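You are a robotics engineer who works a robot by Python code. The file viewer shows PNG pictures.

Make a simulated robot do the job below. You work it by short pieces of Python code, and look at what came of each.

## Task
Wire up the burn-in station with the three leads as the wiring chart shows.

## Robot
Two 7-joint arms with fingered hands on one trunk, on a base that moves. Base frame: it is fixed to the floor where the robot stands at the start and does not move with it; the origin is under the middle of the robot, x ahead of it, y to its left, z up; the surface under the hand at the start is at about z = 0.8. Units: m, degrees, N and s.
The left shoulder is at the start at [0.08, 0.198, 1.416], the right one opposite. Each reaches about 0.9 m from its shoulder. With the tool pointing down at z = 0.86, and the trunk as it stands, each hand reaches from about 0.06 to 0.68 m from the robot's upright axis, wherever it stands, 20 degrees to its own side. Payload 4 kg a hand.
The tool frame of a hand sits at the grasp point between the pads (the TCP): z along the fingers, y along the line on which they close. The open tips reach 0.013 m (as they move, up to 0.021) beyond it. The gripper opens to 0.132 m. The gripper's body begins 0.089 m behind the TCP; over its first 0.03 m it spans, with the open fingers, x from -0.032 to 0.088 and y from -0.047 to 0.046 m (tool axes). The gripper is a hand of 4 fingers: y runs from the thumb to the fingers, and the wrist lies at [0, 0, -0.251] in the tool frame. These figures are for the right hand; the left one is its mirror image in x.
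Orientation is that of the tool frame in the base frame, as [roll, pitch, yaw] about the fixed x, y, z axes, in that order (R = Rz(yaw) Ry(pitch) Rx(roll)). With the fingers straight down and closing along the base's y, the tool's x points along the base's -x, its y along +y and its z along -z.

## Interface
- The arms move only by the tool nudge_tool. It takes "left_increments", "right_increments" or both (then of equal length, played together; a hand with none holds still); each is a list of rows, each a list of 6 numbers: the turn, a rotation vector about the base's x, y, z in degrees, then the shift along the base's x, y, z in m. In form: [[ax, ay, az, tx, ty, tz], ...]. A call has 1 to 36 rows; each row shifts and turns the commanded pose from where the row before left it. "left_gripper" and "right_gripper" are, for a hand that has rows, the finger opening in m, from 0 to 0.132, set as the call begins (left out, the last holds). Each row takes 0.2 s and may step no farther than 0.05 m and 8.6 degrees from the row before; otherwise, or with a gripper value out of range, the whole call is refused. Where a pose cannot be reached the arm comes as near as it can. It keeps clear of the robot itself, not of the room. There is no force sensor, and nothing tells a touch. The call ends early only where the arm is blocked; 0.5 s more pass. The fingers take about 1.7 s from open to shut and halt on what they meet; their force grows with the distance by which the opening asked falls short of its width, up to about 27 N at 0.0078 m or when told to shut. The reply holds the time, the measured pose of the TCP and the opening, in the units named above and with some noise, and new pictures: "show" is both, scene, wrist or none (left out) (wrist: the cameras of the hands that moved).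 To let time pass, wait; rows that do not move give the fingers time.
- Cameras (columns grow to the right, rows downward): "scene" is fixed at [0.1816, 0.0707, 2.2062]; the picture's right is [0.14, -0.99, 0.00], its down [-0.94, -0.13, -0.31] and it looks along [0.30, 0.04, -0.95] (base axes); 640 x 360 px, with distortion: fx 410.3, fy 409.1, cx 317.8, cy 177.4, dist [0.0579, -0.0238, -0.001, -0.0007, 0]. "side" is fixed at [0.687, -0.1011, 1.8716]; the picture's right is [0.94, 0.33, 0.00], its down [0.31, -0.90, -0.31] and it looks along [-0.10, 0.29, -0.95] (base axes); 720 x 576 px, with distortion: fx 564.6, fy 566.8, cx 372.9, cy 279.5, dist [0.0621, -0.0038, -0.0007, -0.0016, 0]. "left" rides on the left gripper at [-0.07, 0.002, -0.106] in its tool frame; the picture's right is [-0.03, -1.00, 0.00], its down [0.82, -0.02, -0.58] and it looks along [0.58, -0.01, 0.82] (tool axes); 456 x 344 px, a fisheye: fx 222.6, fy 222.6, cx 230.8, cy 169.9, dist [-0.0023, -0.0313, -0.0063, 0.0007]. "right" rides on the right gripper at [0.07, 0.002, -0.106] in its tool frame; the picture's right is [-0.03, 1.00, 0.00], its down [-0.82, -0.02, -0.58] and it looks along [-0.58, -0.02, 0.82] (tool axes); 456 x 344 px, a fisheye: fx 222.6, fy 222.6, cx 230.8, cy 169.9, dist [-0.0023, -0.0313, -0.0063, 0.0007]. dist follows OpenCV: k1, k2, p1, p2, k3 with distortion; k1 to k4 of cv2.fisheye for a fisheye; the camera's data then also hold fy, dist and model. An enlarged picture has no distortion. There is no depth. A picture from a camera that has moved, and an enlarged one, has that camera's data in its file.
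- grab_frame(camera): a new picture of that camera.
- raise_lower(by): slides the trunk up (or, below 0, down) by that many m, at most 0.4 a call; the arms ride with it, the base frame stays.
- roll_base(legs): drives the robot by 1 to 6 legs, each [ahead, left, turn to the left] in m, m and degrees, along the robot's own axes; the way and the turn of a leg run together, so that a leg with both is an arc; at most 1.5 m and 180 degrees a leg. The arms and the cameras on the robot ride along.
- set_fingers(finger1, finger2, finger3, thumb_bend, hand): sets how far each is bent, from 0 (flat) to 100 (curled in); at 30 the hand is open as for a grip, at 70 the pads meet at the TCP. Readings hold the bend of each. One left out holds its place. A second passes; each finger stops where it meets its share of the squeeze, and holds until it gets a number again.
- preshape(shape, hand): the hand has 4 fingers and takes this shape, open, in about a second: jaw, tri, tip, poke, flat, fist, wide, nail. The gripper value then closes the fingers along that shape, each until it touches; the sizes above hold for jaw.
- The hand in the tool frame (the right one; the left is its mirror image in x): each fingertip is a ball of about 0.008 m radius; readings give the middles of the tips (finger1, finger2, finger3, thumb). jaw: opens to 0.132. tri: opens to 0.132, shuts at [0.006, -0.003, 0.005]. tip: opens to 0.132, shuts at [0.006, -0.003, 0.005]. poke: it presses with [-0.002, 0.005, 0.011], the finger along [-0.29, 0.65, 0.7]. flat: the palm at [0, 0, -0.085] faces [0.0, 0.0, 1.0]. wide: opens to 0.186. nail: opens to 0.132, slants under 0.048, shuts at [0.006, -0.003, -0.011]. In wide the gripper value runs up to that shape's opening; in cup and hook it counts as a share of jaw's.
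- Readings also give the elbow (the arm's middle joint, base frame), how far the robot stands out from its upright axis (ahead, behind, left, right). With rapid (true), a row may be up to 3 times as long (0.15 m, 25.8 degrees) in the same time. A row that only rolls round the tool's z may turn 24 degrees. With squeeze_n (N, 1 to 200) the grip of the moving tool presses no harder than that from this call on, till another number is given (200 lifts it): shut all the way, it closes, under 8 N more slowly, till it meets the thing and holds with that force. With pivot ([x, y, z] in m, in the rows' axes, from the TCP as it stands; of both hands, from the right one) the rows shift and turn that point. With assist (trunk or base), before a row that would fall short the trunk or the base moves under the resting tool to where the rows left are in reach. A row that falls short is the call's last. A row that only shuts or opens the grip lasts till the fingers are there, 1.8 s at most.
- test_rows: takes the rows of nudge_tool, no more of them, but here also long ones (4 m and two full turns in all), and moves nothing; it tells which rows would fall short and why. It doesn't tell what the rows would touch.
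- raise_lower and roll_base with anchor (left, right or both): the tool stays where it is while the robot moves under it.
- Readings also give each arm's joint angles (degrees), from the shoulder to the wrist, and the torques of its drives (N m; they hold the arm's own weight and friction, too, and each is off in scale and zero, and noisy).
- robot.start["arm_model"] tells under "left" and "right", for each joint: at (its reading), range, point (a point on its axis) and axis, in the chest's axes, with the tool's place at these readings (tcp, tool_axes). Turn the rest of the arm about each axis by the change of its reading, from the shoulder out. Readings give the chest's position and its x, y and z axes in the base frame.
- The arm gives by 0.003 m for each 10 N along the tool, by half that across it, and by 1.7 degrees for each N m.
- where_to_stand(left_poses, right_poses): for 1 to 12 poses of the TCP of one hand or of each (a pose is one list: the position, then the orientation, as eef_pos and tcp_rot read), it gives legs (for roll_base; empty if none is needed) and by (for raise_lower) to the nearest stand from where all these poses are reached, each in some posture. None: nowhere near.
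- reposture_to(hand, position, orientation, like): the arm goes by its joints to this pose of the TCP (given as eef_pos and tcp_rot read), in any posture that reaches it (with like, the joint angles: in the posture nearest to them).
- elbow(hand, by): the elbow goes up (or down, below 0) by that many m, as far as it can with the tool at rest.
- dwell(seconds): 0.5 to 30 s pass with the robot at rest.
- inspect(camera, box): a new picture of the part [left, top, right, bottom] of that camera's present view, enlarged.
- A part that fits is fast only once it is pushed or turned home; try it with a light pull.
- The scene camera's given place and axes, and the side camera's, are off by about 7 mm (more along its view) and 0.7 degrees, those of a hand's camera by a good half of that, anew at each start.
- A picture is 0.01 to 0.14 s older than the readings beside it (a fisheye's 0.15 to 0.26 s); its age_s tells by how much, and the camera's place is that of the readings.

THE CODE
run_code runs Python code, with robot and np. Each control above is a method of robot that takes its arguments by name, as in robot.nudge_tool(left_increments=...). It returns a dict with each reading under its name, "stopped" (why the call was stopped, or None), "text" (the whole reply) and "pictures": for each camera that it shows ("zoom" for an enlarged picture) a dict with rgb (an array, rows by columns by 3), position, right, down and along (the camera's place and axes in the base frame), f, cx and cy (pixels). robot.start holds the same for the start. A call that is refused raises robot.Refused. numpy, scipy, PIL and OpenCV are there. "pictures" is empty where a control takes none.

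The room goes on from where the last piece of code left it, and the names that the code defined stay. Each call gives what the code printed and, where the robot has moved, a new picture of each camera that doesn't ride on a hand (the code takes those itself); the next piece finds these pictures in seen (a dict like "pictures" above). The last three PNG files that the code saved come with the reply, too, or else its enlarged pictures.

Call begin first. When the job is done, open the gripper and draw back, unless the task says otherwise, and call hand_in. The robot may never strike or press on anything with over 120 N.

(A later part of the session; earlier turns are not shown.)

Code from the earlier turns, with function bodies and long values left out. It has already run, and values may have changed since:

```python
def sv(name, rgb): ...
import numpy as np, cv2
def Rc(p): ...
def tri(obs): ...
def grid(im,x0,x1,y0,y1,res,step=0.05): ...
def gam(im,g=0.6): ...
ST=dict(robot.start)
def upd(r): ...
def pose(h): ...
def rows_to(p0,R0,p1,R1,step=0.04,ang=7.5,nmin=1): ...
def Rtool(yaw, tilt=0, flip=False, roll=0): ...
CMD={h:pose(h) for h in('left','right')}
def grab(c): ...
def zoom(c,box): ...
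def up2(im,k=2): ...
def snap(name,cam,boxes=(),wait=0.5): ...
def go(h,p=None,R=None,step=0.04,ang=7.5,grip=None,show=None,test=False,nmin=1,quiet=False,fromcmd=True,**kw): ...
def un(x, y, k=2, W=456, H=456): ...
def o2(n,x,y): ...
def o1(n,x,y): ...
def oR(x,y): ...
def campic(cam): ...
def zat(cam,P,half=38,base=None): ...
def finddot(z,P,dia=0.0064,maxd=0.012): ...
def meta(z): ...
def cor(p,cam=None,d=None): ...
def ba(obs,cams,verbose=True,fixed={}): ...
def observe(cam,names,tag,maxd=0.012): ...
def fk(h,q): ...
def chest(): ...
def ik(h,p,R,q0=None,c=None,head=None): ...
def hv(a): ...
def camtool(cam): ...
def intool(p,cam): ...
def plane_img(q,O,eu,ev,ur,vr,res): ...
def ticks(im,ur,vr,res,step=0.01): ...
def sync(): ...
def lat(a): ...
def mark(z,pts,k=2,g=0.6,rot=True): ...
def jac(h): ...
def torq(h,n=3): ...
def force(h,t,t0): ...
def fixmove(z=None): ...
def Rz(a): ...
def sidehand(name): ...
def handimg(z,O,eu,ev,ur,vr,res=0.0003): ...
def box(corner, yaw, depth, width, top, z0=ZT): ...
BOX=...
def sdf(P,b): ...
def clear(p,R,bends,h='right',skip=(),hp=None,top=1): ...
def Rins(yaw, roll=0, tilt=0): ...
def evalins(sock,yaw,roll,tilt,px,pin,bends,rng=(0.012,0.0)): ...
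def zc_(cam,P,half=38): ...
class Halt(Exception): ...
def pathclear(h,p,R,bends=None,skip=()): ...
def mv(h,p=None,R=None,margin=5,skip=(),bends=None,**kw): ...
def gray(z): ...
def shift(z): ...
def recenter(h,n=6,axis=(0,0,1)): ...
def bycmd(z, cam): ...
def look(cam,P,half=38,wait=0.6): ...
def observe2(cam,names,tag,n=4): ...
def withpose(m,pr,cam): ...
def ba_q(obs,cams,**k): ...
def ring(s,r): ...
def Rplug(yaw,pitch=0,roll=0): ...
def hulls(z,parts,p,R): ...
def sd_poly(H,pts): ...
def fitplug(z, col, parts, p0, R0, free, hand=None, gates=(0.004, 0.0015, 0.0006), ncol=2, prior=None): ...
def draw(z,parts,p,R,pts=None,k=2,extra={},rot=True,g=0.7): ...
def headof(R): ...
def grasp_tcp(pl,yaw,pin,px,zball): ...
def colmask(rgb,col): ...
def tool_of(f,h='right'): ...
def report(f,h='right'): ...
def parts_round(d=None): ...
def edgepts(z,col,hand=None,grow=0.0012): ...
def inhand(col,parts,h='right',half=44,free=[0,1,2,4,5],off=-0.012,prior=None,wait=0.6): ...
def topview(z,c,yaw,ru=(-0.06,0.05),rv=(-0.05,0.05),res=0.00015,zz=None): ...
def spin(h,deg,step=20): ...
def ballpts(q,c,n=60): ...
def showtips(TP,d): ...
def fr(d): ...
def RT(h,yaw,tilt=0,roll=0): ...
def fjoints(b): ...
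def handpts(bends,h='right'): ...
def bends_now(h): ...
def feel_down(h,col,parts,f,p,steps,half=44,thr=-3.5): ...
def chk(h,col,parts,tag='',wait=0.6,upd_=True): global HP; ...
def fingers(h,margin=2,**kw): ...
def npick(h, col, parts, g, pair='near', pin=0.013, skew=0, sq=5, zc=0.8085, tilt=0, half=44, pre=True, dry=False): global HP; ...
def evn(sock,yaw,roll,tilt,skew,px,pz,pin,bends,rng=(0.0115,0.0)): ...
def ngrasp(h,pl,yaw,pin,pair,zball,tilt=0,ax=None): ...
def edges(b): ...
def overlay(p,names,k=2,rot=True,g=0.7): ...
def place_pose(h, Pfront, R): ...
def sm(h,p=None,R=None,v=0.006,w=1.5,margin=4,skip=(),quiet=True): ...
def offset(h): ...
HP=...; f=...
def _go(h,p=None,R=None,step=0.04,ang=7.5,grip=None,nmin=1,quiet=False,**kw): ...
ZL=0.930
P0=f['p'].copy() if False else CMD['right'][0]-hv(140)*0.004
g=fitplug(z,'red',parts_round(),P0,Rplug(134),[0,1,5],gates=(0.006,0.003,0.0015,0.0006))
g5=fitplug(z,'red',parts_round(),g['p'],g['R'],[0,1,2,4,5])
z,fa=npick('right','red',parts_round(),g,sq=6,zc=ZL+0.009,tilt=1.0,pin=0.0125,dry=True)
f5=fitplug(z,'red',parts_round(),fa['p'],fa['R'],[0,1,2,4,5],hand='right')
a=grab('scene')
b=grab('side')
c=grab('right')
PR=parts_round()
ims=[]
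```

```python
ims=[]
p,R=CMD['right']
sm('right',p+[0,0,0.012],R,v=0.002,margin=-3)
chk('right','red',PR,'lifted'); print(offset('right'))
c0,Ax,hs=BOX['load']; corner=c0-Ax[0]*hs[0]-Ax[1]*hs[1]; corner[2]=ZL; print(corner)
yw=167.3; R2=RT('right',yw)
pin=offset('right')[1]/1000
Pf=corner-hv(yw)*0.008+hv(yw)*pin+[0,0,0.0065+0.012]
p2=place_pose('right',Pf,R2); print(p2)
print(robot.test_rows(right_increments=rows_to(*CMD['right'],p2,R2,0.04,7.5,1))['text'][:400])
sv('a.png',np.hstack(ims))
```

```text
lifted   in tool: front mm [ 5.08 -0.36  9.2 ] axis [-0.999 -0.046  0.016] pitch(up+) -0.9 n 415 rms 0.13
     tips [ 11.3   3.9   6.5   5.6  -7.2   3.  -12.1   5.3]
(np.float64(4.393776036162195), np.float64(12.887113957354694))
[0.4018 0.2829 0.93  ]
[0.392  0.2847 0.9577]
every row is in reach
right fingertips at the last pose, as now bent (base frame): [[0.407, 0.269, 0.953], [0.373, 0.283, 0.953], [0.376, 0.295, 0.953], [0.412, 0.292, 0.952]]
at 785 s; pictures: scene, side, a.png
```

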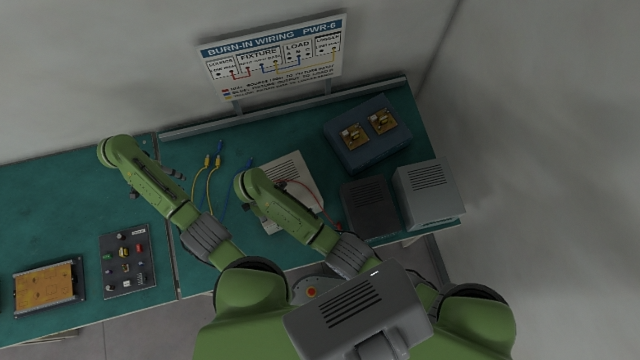

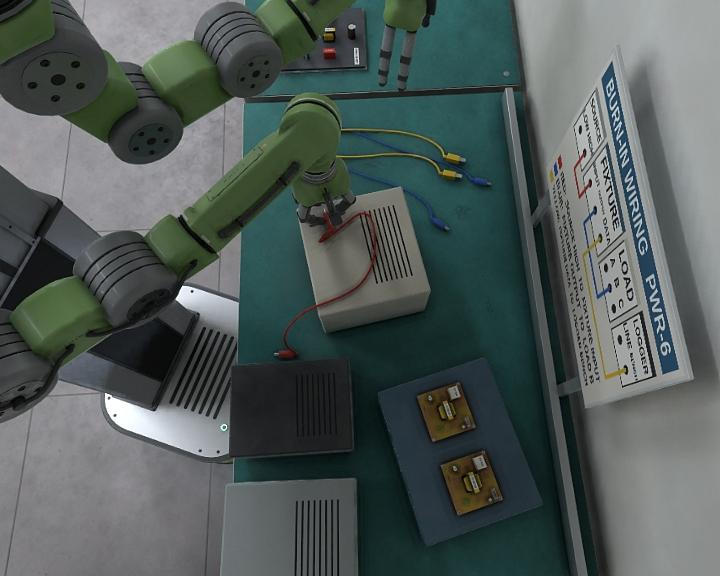

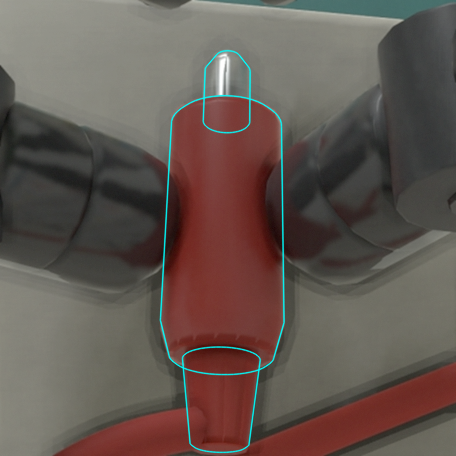

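```python
ims=[]
Pf=corner-hv(yw)*0.025+hv(yw)*pin+[0,0,0.0065+0.006]
p2=place_pose('right',Pf,R2)
sm('right',p2,R2,v=0.003,w=1.5,margin=0)
z,f=chk('right','red',PR,'near corner'); print(offset('right'))
zc=look('right',corner,70,0)
ims.append(draw(zc,PR,f['p'],f['R'],None,k=1,extra={'c':corner}))
sv('a.png',np.hstack(ims))
```

```text
near corner   in tool: front mm [ 5.28 -0.27  8.57] axis [-0.999 -0.04   0.008] pitch(up+) -0.5 n 397 rms 0.14
     tips [ 12.    5.1   6.5   5.6  -7.2   3.  -12.1   5.3]
(np.float64(3.262152447088499), np.float64(13.082832626081943))
at 792 s; pictures: scene, side, a.png
```

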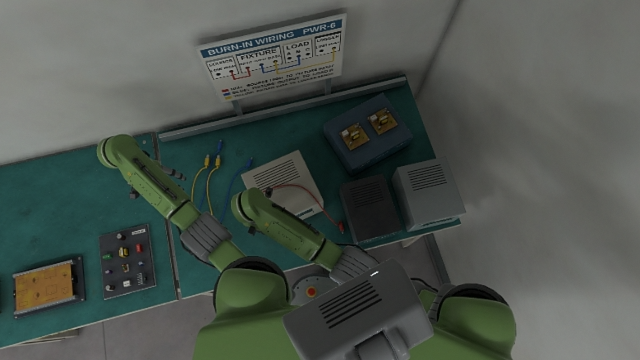

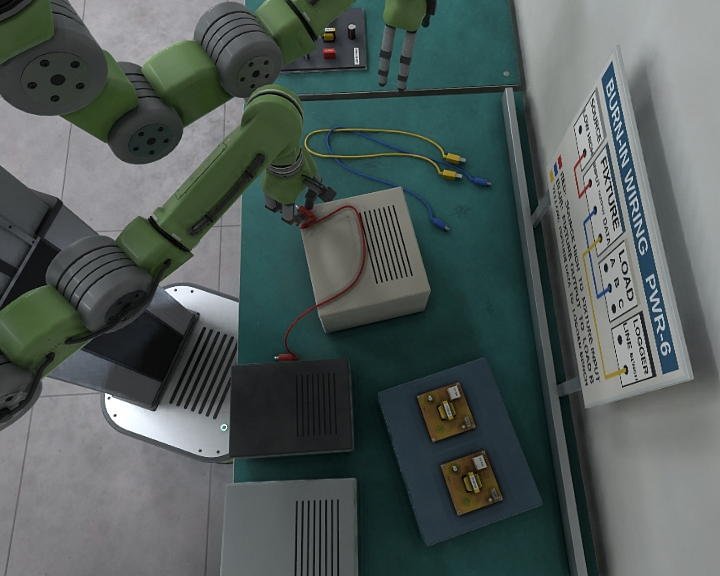

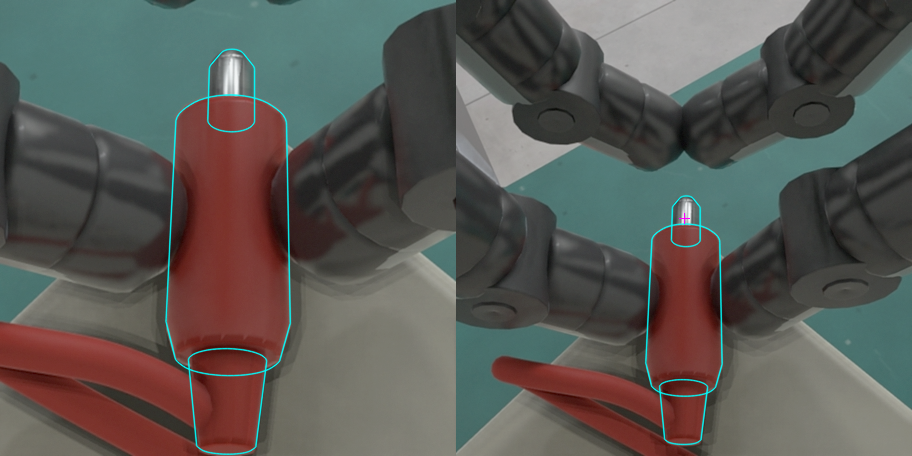

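```python
zc=look('right',corner-hv(yw)*0.02,110,0)
sv('a.png',topview(zc,corner,yw,ru=(-0.06,0.02),rv=(-0.05,0.05),res=0.00012,zz=ZL))
```

```text
at 792 s; pictures: a.png
```

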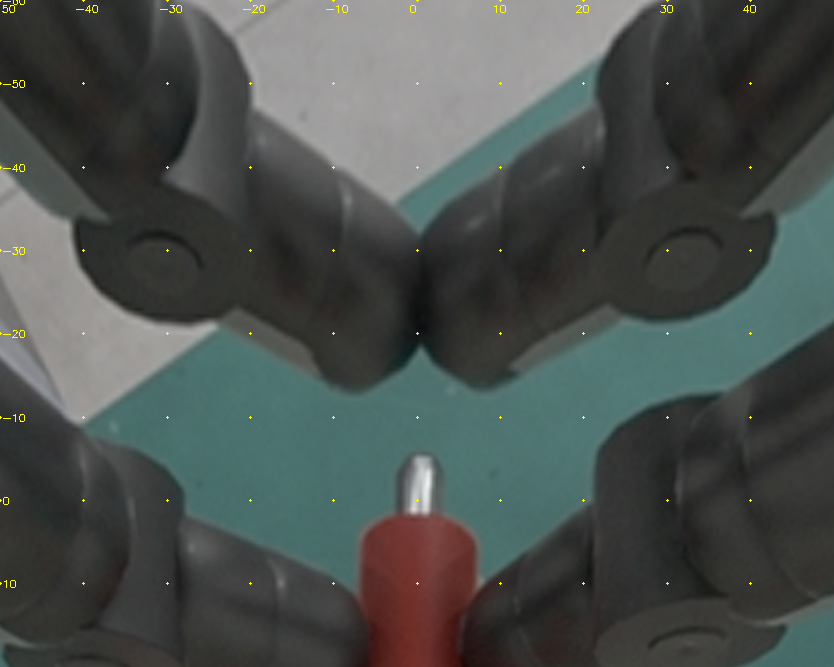

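```python
sv('a.png',topview(zc,corner,yw,ru=(-0.01,0.06),rv=(-0.05,0.05),res=0.00012,zz=ZL))
```

```text
at 792 s; pictures: a.png
```

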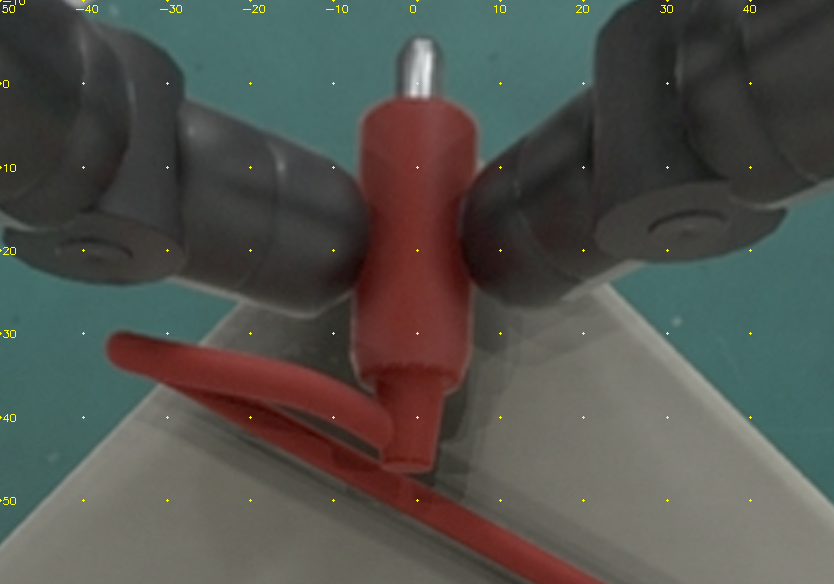

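```python
ims=[]
cn=corner+lat(yw)*0.0018-hv(yw)*0.0015
Pf=cn-hv(yw)*0.0075+hv(yw)*0.013+[0,0,0.0065]
p2=place_pose('right',Pf,R2)
sm('right',p2+[0,0,0.004],R2,v=0.002,margin=-3)
chk('right','red',PR,'over corner'); t0=torq('right',2)
for dz in [2,0.5,-1]:
    _go('right',p2+[0,0,dz*0.001],quiet=True); F=force('right',torq('right',1),t0)
    print(dz,np.round(F,1),end=' '); chk('right','red',PR,'',0); print(offset('right'))
sv('a.png',np.hstack(ims))
```

```text
over corner   in tool: front mm [ 5.13 -0.22  8.93] axis [-0.999 -0.033 -0.003] pitch(up+) 0.2 n 408 rms 0.12
     tips [ 12.    5.1   6.5   5.6  -7.2   3.  -12.2   5.3]
2 [-0.4 -1.4  0.6]    in tool: front mm [ 5.54 -0.75  9.22] axis [-0.997 -0.076 -0.003] pitch(up+) 0.2 n 378 rms 0.12
     tips [ 12.    5.    6.5   5.6  -7.2   3.  -12.2   5.3]
(np.float64(4.107719340499224), np.float64(12.744474357604053))
0.5 [-0.   0.6 -0.4]    in tool: front mm [ 5.49 -0.82  9.48] axis [-0.997 -0.077 -0.006] pitch(up+) 0.4 n 372 rms 0.12
     tips [ 12.    5.    6.5   5.6  -7.2   3.  -12.2   5.3]
(np.float64(4.405439029328625), np.float64(12.80224765466935))
-1 [-0.3 -1.  -0.3]    in tool: front mm [ 5.48 -0.79  9.14] axis [-0.997 -0.074 -0.01 ] pitch(up+) 0.6 n 370 rms 0.12
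     tips [ 12.    5.    6.5   5.6  -7.2   3.  -12.2   5.3]
(np.float64(4.1248016373106635), np.float64(12.8017388049387))
at 801 s; pictures: scene, side, a.png
```

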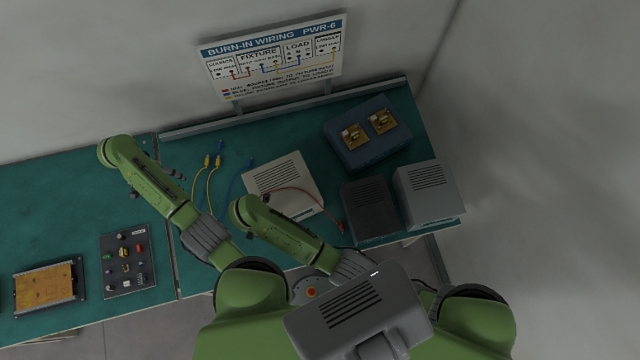

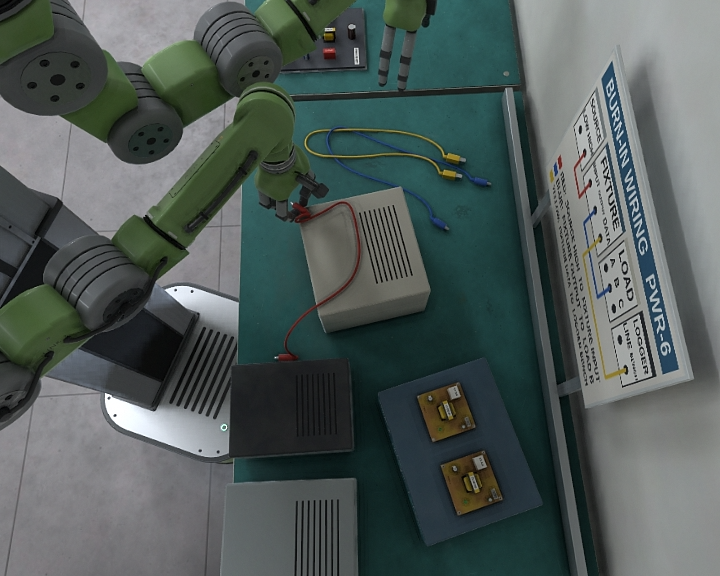

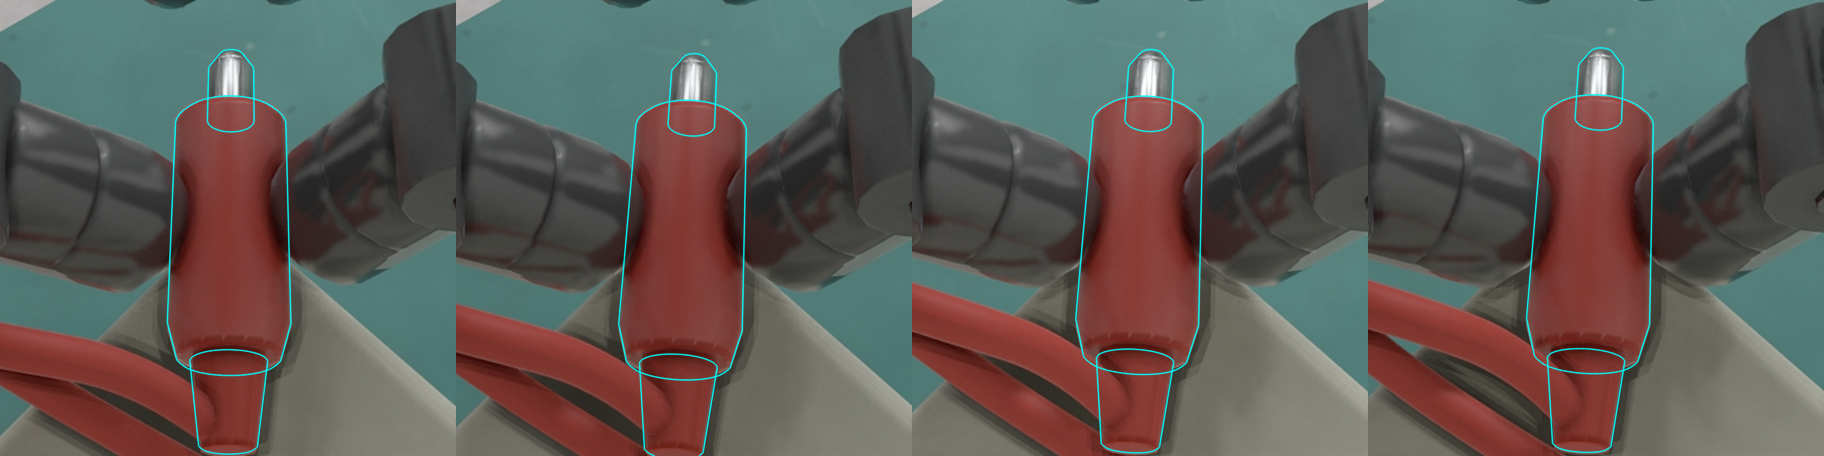

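```python
ims=[]
for i,dz in enumerate([-2.2,-3.4,-4.6,-5.8]):
    kw=dict(squeeze_n=3) if i==1 else {}
    _go('right',p2+[0,0,dz*0.001],quiet=True,**kw); F=force('right',torq('right',1),t0)
    print(dz,np.round(F,1),end=' '); chk('right','red',PR,'',0); o=offset('right'); print(o)
    if o[0]<0.6 or F[2]<-8: break
sv('a.png',np.hstack(ims))
```

```text
-2.2 [-1.  -0.9 -1.1]    in tool: front mm [ 5.61 -0.9   8.92] axis [-0.997 -0.078 -0.011] pitch(up+) 0.6 n 370 rms 0.12
     tips [ 12.    5.    6.5   5.6  -7.2   3.  -12.2   5.3]
(np.float64(3.908782876947526), np.float64(12.683036636442065))
-3.4 [-0.4  0.1 -2.7]    in tool: front mm [5.28 0.   8.16] axis [-0.999 -0.019 -0.028] pitch(up+) 1.6 n 402 rms 0.12
     tips [ 12.    5.    6.5   5.6  -7.2   3.  -11.4   5.3]
(np.float64(3.349395126660097), np.float64(11.979125553578795))
-4.6 [-1.6 -1.3 -3.5]    in tool: front mm [5.38 0.18 7.46] axis [-1.    -0.007 -0.005] pitch(up+) 0.3 n 395 rms 0.13
     tips [ 12.    5.    6.5   5.6  -7.2   3.  -11.4   5.3]
(np.float64(2.373085838439661), np.float64(11.873929670387216))
-5.8 [-1.6 -2.5 -4. ]    in tool: front mm [ 5.36 -0.06  7.36] axis [-1.    -0.009 -0.007] pitch(up+) 0.4 n 398 rms 0.13
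     tips [ 12.4   5.2   6.5   5.6  -7.2   3.  -11.4   5.3]
(np.float64(2.188257126010007), np.float64(12.036516722728333))
at 805 s; pictures: scene, side, a.png
```

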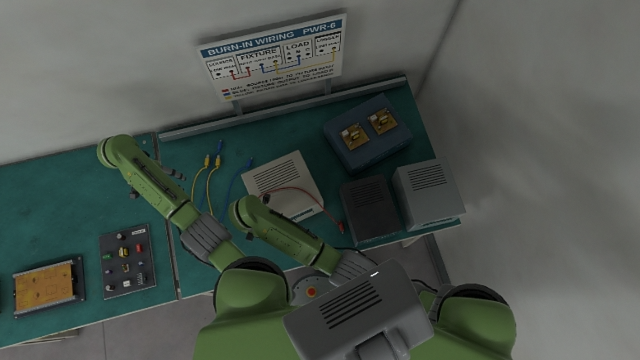

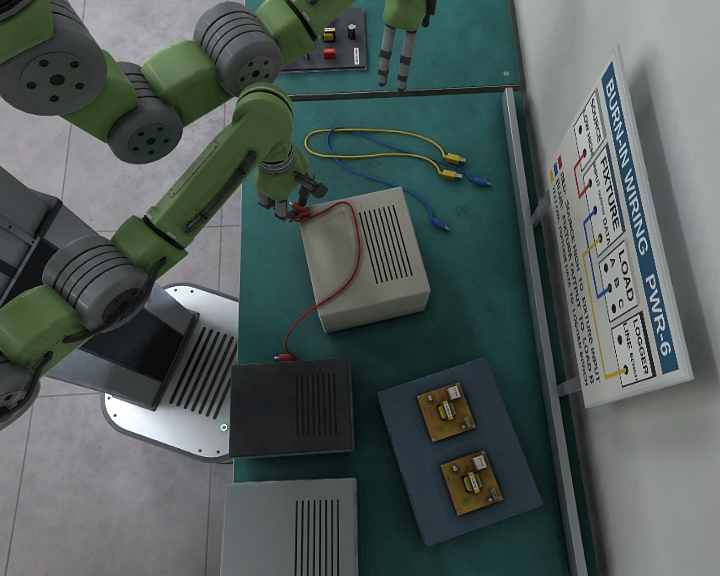

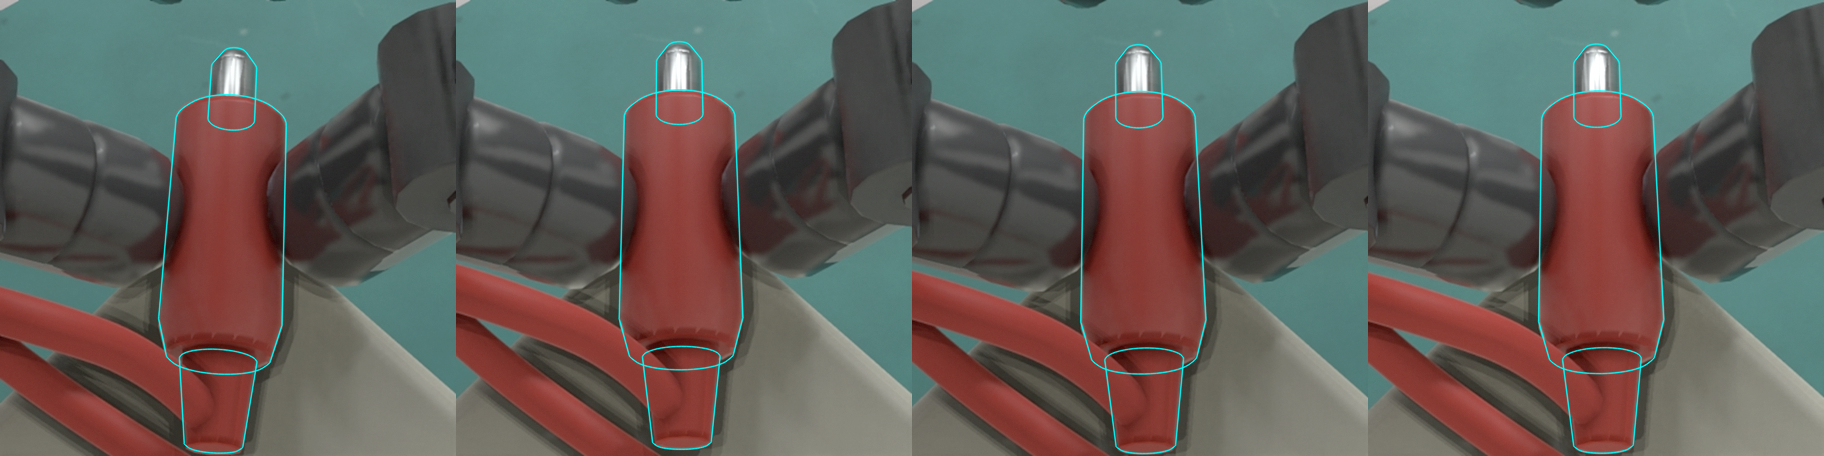

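```python
ims=[]
for i,dz in enumerate([-7,-8.2,-9.4]):
    _go('right',p2+[0,0,dz*0.001],quiet=True); F=force('right',torq('right',1),t0)
    print(dz,np.round(F,1),end=' '); chk('right','red',PR,'',0); o=offset('right'); print(o, ST['right_eef_pos'], CMD['right'][0])
    if o[0]<0.6 or F[2]<-9: break
sv('a.png',np.hstack(ims))
```

```text
-7 [-0.5 -1.5 -6.2]    in tool: front mm [5.22 0.36 7.42] axis [-1.     0.004 -0.015] pitch(up+) 0.8 n 417 rms 0.13
     tips [ 12.4   5.2   6.5   5.6  -7.2   3.  -11.4   5.3]
(np.float64(2.3459730134274737), np.float64(12.178032622366931)) [0.3928, 0.2869, 0.9439] [0.3931 0.2864 0.9381]
-8.2 [-0.6 -1.7 -8.7]    in tool: front mm [4.92 0.74 7.67] axis [-1.     0.005  0.004] pitch(up+) -0.2 n 392 rms 0.11
     tips [ 12.3   4.7   6.5   5.6  -7.2   3.  -11.4   5.3]
(np.float64(2.6236957610170752), np.float64(12.625299263763905)) [0.3931, 0.2863, 0.9437] [0.3931 0.2864 0.9369]
-9.4 [-0.4 -3.6 -7.9]    in tool: front mm [4.94 0.59 7.54] axis [-1.     0.003 -0.004] pitch(up+) 0.2 n 394 rms 0.12
     tips [ 12.3   4.7   6.5   5.6  -7.2   3.  -11.4   5.3]
(np.float64(2.588354660135639), np.float64(12.613218386153456)) [0.3931, 0.2862, 0.9436] [0.3931 0.2864 0.9357]
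at 808 s; pictures: scene, side, a.png
```

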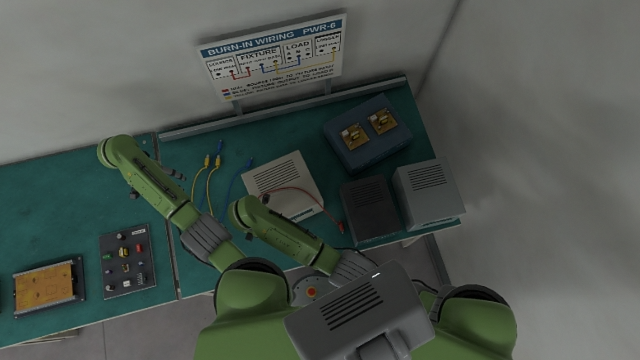

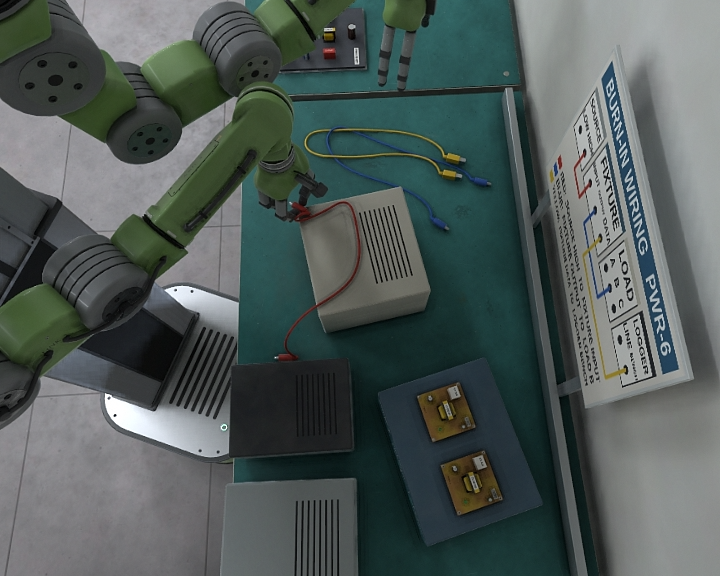

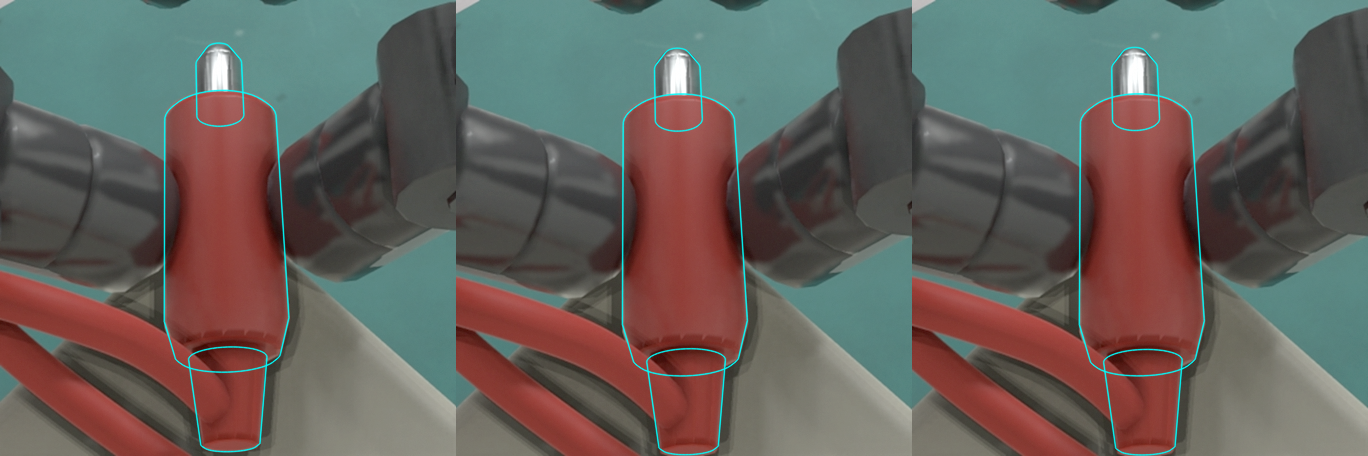

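```python
ims=[]
pp=CMD['right'][0].copy(); pp[2]=0.9400
_go('right',pp,quiet=True)
for sq in [2,1]:
    upd(robot.nudge_tool(right_increments=[[0]*6]*3,squeeze_n=sq)); F=force('right',torq('right',2),t0)
    print(sq,np.round(F,1),end=' '); chk('right','red',PR,'',0); o=offset('right'); print(o, ST['right_eef_pos'], CMD['right'][0])
    if o[0]<0.6: break
sv('a.png',np.hstack(ims))
```

```text
2 [-1.8 -2.9 -3.6]    in tool: front mm [ 5.35 -0.24  7.89] axis [-0.999 -0.045  0.01 ] pitch(up+) -0.6 n 395 rms 0.13
     tips [ 12.6   5.    6.5   5.6  -7.5   4.4 -12.9   4.9]
(np.float64(2.8013509968905996), np.float64(13.159527083121418)) [0.3929, 0.2859, 0.9439] [0.3931 0.2864 0.94  ]
1 [-1.6 -3.  -3.3]    in tool: front mm [ 5.56 -0.52  7.13] axis [-0.999 -0.046 -0.002] pitch(up+) 0.1 n 412 rms 0.13
     tips [ 12.7   3.9   6.8   4.9  -8.3   4.4 -13.2   5.7]
(np.float64(2.3580045830280585), np.float64(12.848805300698741)) [0.3928, 0.2858, 0.9438] [0.3931 0.2864 0.94  ]
at 812 s; pictures: scene, side, a.png
```

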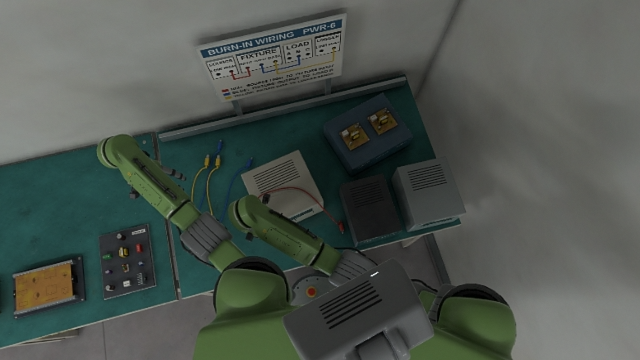

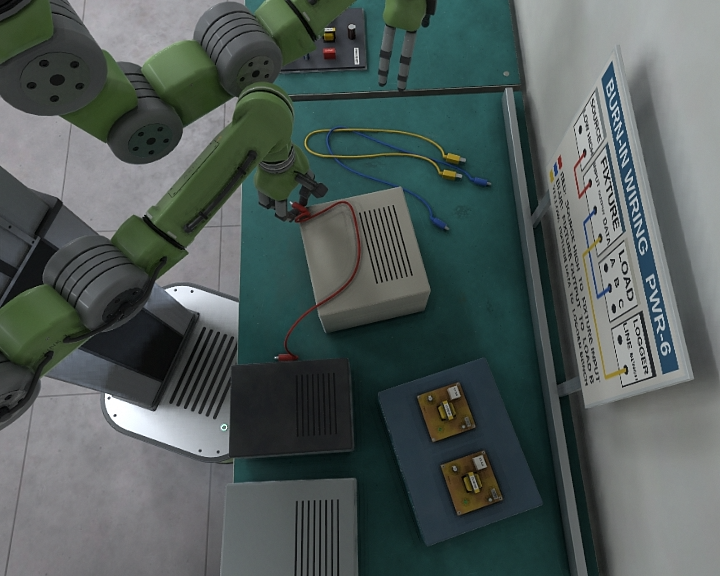

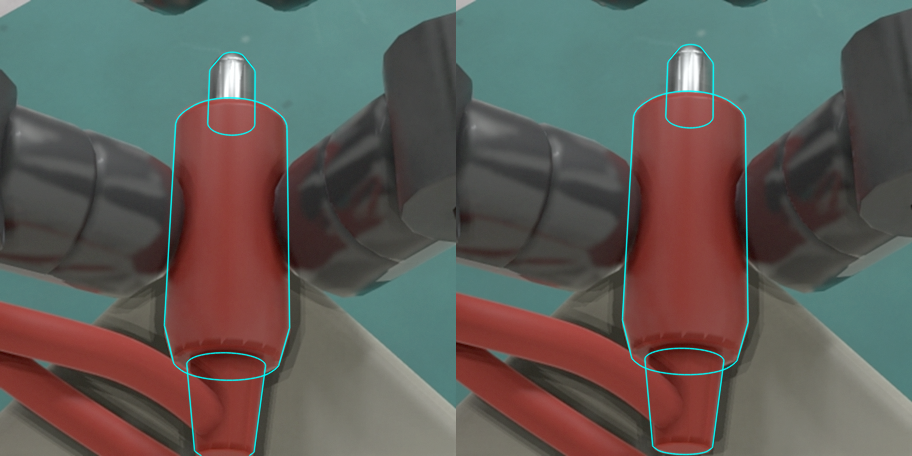

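```python
ims=[]
upd(robot.nudge_tool(right_increments=[[0]*6]*3,squeeze_n=4))
pp=CMD['right'][0].copy(); pp[2]=0.9470
sm('right',pp,None,v=0.002,margin=-9)
pp=pp+hv(yw)*0.0045
sm('right',pp,None,v=0.002,margin=-9)
chk('right','red',PR,'moved',0.5); t0=torq('right',2)
for i,zz in enumerate([0.9445,0.943,0.9415,0.940]):
    pp[2]=zz
    kw=dict(squeeze_n=2) if i==1 else {}
    _go('right',pp.copy(),quiet=True,**kw); F=force('right',torq('right',1),t0)
    print(zz,np.round(F,1),end=' '); chk('right','red',PR,'',0); o=offset('right'); print(o, ST['right_eef_pos'])
    if HP[0][2]<0.0056 or F[2]<-9: break
sv('a.png',np.hstack(ims))
```

```text
moved   in tool: front mm [4.95 0.63 7.92] axis [-0.998 -0.005 -0.063] pitch(up+) 3.6 n 423 rms 0.11
     tips [ 13.1   4.9   6.    4.8  -7.7   5.3 -12.    5.2]
0.9445 [ 0.1  0.  -0.2]    in tool: front mm [4.92 0.67 7.96] axis [-0.998 -0.004 -0.058] pitch(up+) 3.3 n 413 rms 0.11
     tips [ 13.1   4.9   6.    4.8  -7.7   5.3 -12.    5.2]
(np.float64(3.6565221361707496), np.float64(13.000718813361726)) [0.3877, 0.2865, 0.9464]
0.943 [-0.1  0.  -0.1]    in tool: front mm [4.95 0.56 8.33] axis [-0.999 -0.006 -0.041] pitch(up+) 2.3 n 380 rms 0.11
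     tips [ 13.2   6.3   6.    4.8  -7.7   5.3 -12.    5.2]
(np.float64(3.103609832827512), np.float64(12.963631185772961)) [0.3875, 0.2863, 0.9445]
0.9415 [-0.1 -0.6 -2.1]    in tool: front mm [5.   0.67 7.25] axis [-0.999 -0.004 -0.049] pitch(up+) 2.8 n 380 rms 0.11
     tips [ 12.7   5.1   6.    4.8  -7.7   5.3 -12.    5.2]
(np.float64(2.7275158990235844), np.float64(12.662103638631034)) [0.3895, 0.2878, 0.9438]
0.94 [-0.9 -1.3 -3.4]    in tool: front mm [4.82 0.64 6.97] axis [-0.999 -0.002 -0.034] pitch(up+) 2.0 n 405 rms 0.12
     tips [ 12.7   5.1   6.    4.8  -7.7   5.3 -12.    5.2]
(np.float64(2.2662177571571167), np.float64(12.839569480379014)) [0.3864, 0.2873, 0.9434]
at 823 s; pictures: scene, side
```

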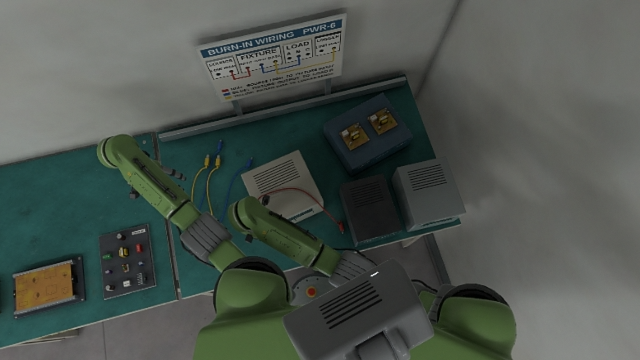

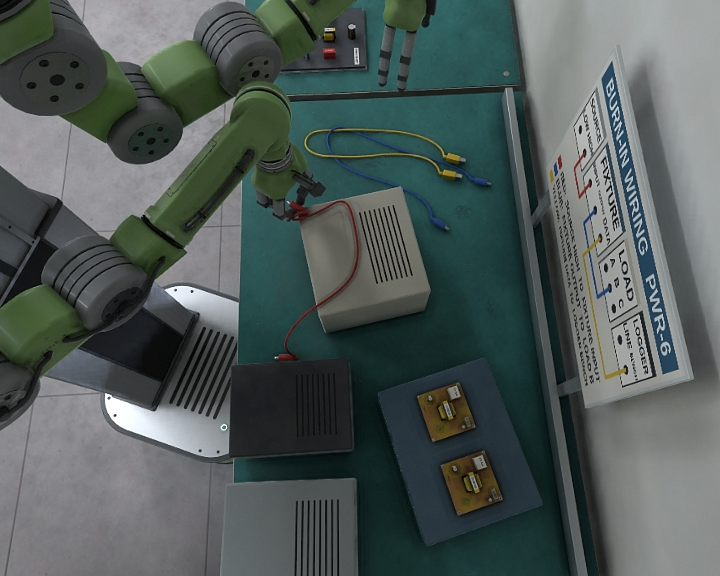

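```python
ims=[]
for i,zz in enumerate([0.9385,0.937,0.9355]):
    pp[2]=zz
    kw=dict(squeeze_n=1) if i==0 else {}
    _go('right',pp.copy(),quiet=True,**kw); F=force('right',torq('right',1),t0)
    print(zz,np.round(F,1),end=' '); chk('right','red',PR,'',0); o=offset('right'); print(o, ST['right_eef_pos'])
    if HP[0][2]<0.0056 or F[2]<-9: break
sv('a.png',np.hstack(ims))
zc=look('right',corner-hv(yw)*0.01,80,0); sv('b.png',up2(gam(zc['rgb'],0.6),2)[::-1,::-1])
```

```text
0.9385 [-0.5 -2.2 -0.4]    in tool: front mm [5.1  0.66 3.57] axis [-1.    -0.001 -0.01 ] pitch(up+) 0.6 n 429 rms 0.10
     tips [ 13.9   5.8   7.4   4.7  -7.9   4.5 -12.    5.2]
(np.float64(-1.7943203207911131), np.float64(12.896850936782949)) [0.3867, 0.2871, 0.9403]
at 824 s; pictures: scene, side, a.png, b.png
```

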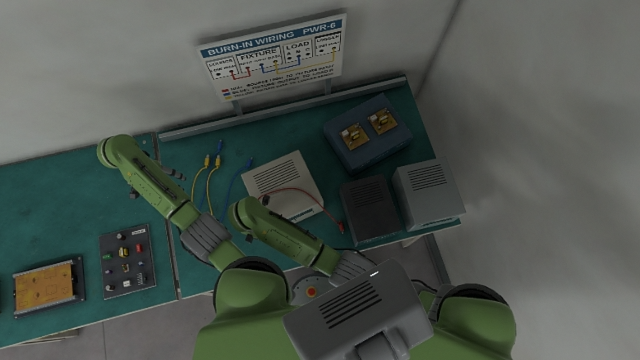

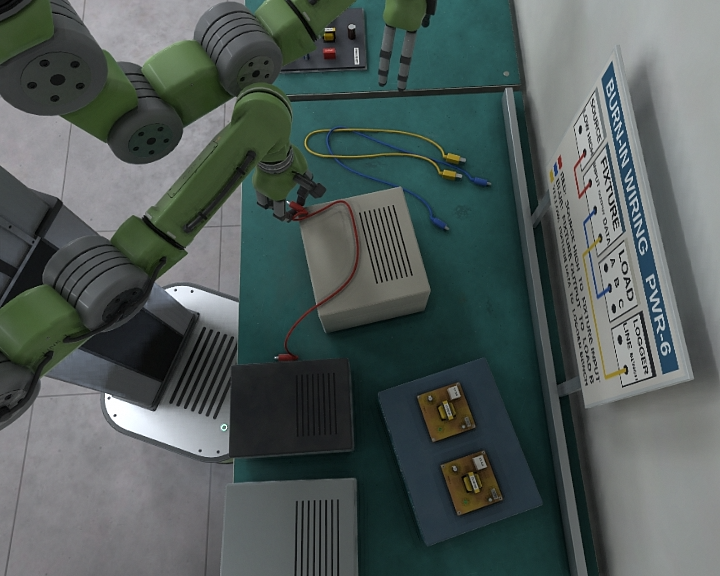

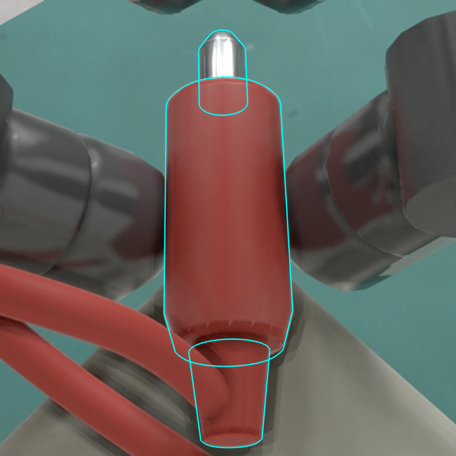

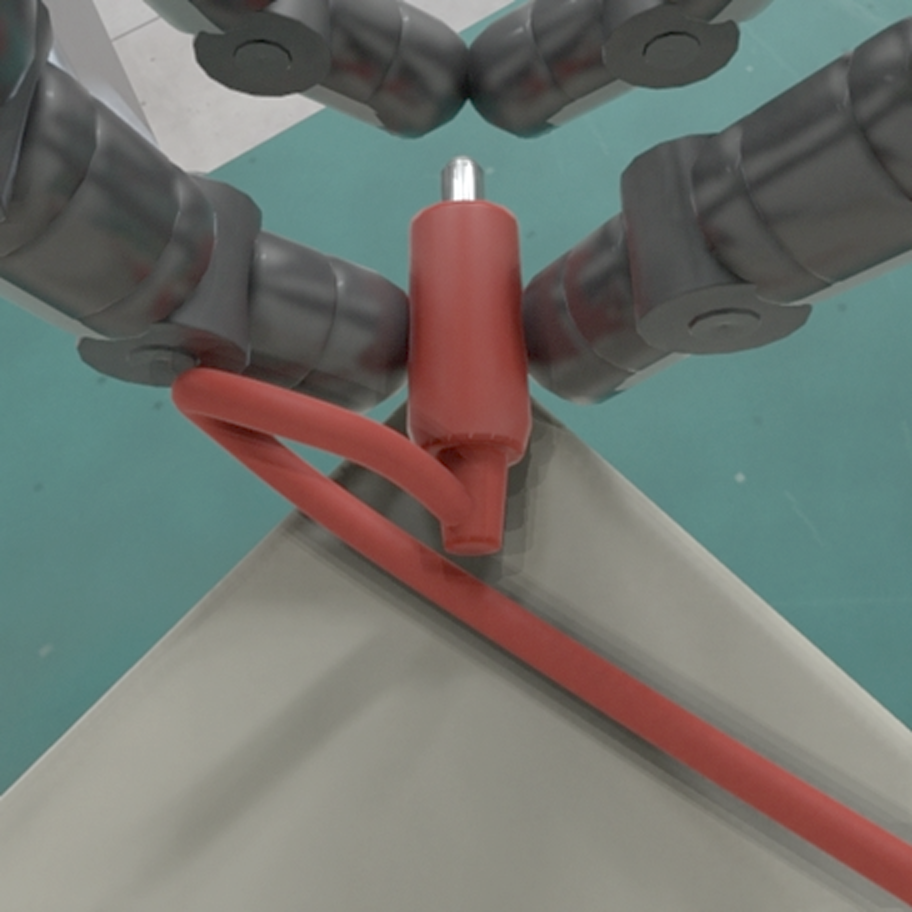

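```python
ims=[]
upd(robot.nudge_tool(right_increments=[[0]*6]*3,squeeze_n=7))
chk('right','red',PR,'sq7',0.6)
pp[2]=0.975; sm('right',pp.copy(),None,v=0.003,margin=-9)
chk('right','red',PR,'lifted',0.6)
for i in range(3):
    fingers('right',finger2=0,finger3=0); print(ST['right_bend'])
chk('right','red',PR,'spread',0.6)
sv('a.png',np.hstack(ims))
```

```text
sq7   in tool: front mm [4.8  0.66 4.06] axis [-1.     0.002  0.018] pitch(up+) -1.0 n 402 rms 0.12
     tips [ 12.7   6.1   6.4   4.5  -6.9   4.9 -12.    5.2]
lifted   in tool: front mm [4.55 0.62 4.62] axis [-1.     0.002 -0.006] pitch(up+) 0.4 n 419 rms 0.11
     tips [ 12.7   6.1   6.4   4.5  -6.9   4.9 -12.    5.2]
[67.0, 61.0, 60.0, 67.0]
[67.0, 50.0, 49.0, 67.0]
[67.0, 40.0, 39.0, 67.0]
spread   in tool: front mm [4.58 1.21 4.08] axis [-1.     0.002 -0.023] pitch(up+) 1.3 n 408 rms 0.11
     tips [ 12.7   6.1  59.8   8.4 -60.4   9.1 -10.5   4.3]
at 835 s; pictures: scene, side, a.png
```

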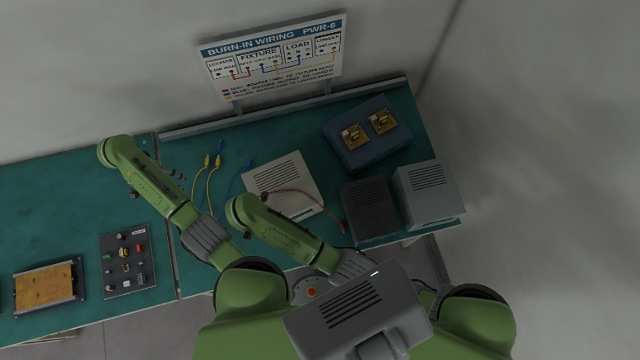

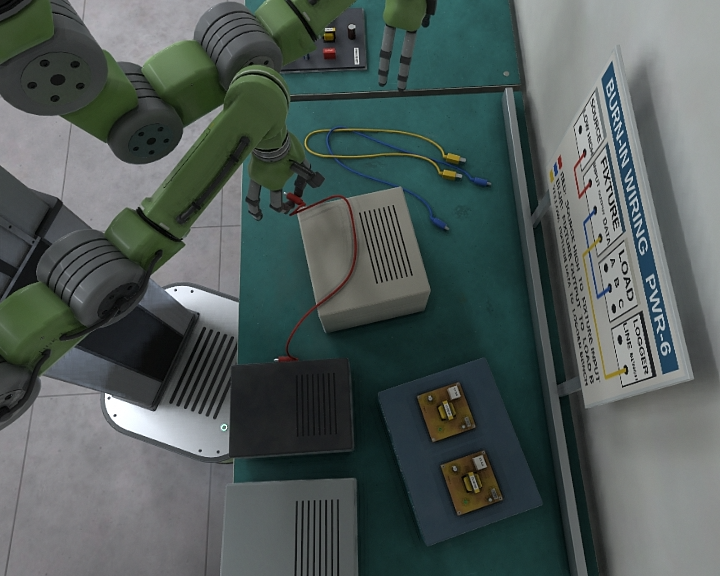

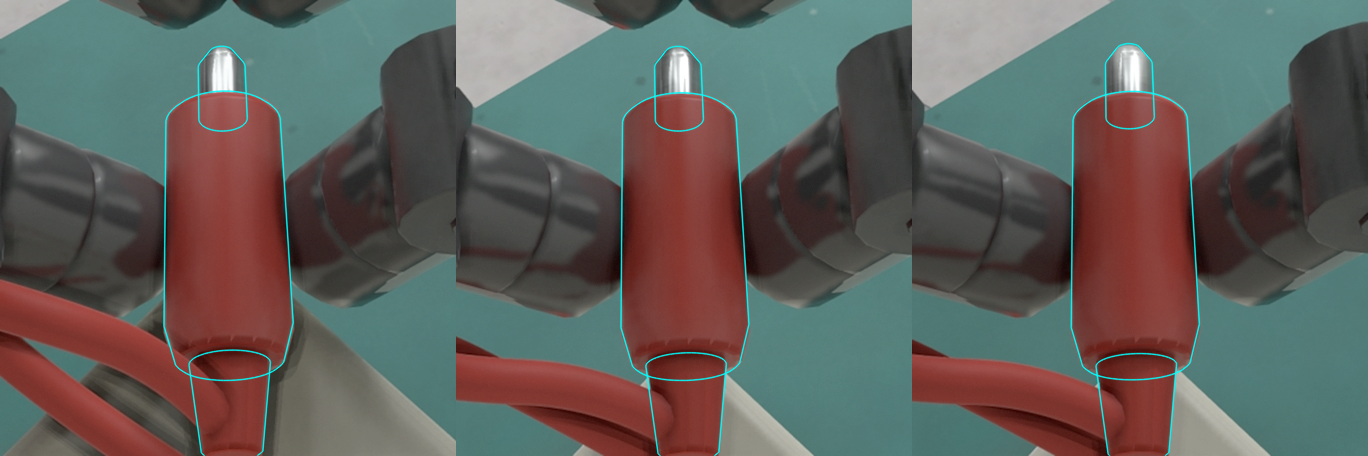

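```python
ims=[]
for i in range(5):
    fingers('right',finger2=0,finger3=0); print(ST['right_bend'])
    if max(ST['right_bend'][1:3])<1: break
chk('right','red',PR,'spread',0.6)
print(ST['right_fingertips'],bends_now('right'))
bd=[67,0,0,67]
for roll in [-30,-27,-25,-23,-20,-15,-10,0]:
    for tilt in [0,-3,3]:
        print(roll,tilt,evn('INPUT',36.8,roll,tilt,0,0.018,0.0044,0.0134,bd))
sv('a.png',np.hstack(ims))
```

```text
[67.0, 29.0, 27.0, 67.0]
[67.0, 17.0, 15.0, 67.0]
[67.0, 11.0, 3.0, 68.0]
[67.0, 6.0, 5.0, 68.0]
[67.0, 0.0, 1.0, 68.0]
spread   in tool: front mm [4.51 1.55 3.46] axis [-1.     0.004 -0.03 ] pitch(up+) 1.7 n 406 rms 0.09
     tips [  14.3    5.5  104.3  -13.4 -102.7  -13.5  -10.5    4.3]
[[0.0182, 0.0143, 0.0055], [-0.0178, 0.1043, -0.0134], [-0.0177, -0.1027, -0.0135], [0.0182, -0.0105, 0.0043]] [65.0, 0.0, 0.3461538461538401, 65.0]
-30 0 [(-6.0, 'log', 'palm'), (-0.3, 'table', 'f2.2')]
-30 -3 [(-1.9, 'table', 'f2.2'), (-1.9, 'table', 'f2.2')]
-30 3 [(-6.7, 'log', 'palm'), (-0.2, 'log', 'palm')]
-27 0 [(-1.7, 'log', 'palm'), (3.8, 'fix', 'f1.1')]
-27 -3 [(0.6, 'log', 'palm'), (2.3, 'fix', 'f1.1')]
-27 3 [(-2.4, 'log', 'palm'), (1.2, 'log', 'palm')]
-25 0 [(1.1, 'log', 'palm'), (3.8, 'fix', 'f1.1')]
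-25 -3 [(3.1, 'log', 'palm'), (2.2, 'fix', 'f1.1')]
-25 3 [(0.3, 'log', 'f1.0'), (3.3, 'log', 'palm')]
-23 0 [(3.8, 'log', 'palm'), (3.8, 'fix', 'f1.1')]
-23 -3 [(3.9, 'fix', 'f3.2'), (2.2, 'fix', 'f1.1')]
-23 3 [(1.1, 'log', 'f1.0'), (4.6, 'fix', 'f4.1')]
-20 0 [(0.9, 'fix', 'f3.2'), (0.9, 'fix', 'f3.2')]
-20 -3 [(-0.9, 'fix', 'f3.2'), (-0.9, 'fix', 'f3.2')]
-20 3 [(2.3, 'log', 'f1.0'), (2.7, 'fix', 'f3.2')]
-15 0 [(-7.2, 'fix', 'f3.2'), (-7.2, 'fix', 'f3.2')]
-15 -3 [(-9.0, 'fix', 'f3.2'), (-9.0, 'fix', 'f3.2')]
-15 3 [(-5.4, 'fix', 'f3.2'), (-5.4, 'fix', 'f3.2')]
-10 0 [(-15.7, 'fix', 'f3.2'), (-15.7, 'fix', 'f3.2')]
-10 -3 [(-17.5, 'fix', 'f3.2'), (-17.5, 'fix', 'f3.2')]
-10 3 [(-13.8, 'fix', 'f3.2'), (-13.8, 'fix', 'f3.2')]
0 0 [(-19.4, 'fix', 'f3.2'), (-30.9, 'fix', 'f3.2')]
0 -3 [(-20.9, 'fix', 'f3.2'), (-31.8, 'fix', 'f3.2')]
0 3 [(-18.5, 'fix', 'f3.2'), (-30.0, 'fix', 'f3.2')]
at 840 s; pictures: scene, side, a.png
```

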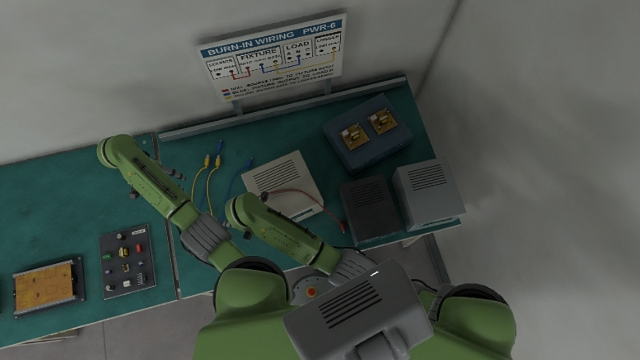

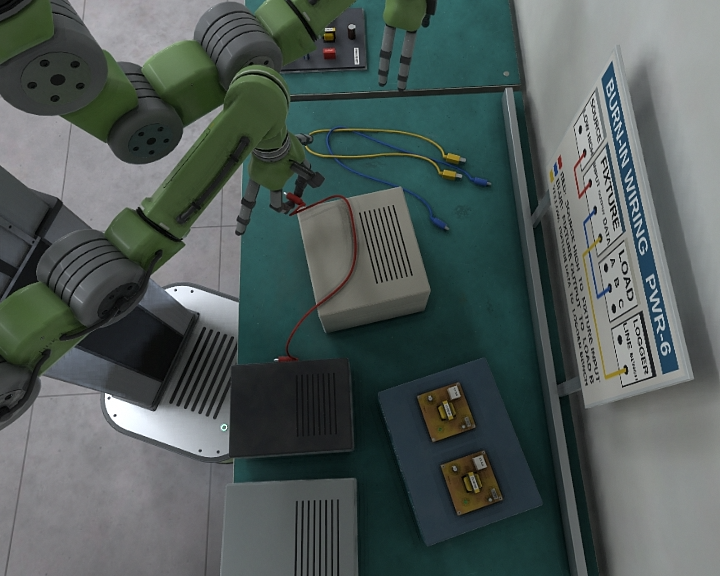

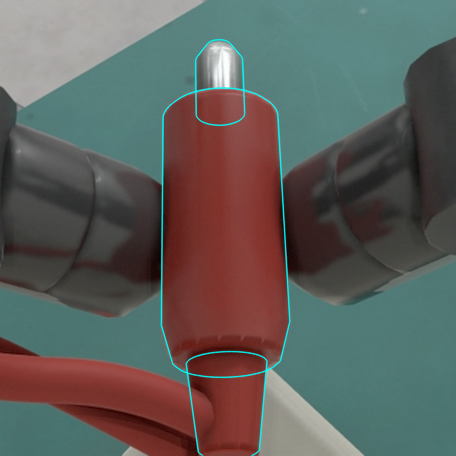

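```python
ims=[]
sm('right',[0.42,0.25,1.0],RT('right',140),v=0.005,w=2)
chk('right','red',PR,'wp1',0.5)
sm('right',[0.55,0.12,1.0],RT('right',70),v=0.006,w=2.5)
chk('right','red',PR,'wp2',0.5)
sv('a.png',np.hstack(ims))
```

```text
wp1   in tool: front mm [4.53 1.56 3.61] axis [-1.     0.005 -0.013] pitch(up+) 0.7 n 417 rms 0.09
     tips [  14.3    5.5  104.3  -13.4 -102.7  -13.5  -10.5    4.3]
wp2   in tool: front mm [4.65 1.59 2.89] axis [-0.999  0.005 -0.047] pitch(up+) 2.7 n 410 rms 0.10
     tips [  14.3    5.5  104.3  -13.4 -102.7  -13.5  -10.5    4.3]
at 855 s; pictures: scene, side, a.png
```

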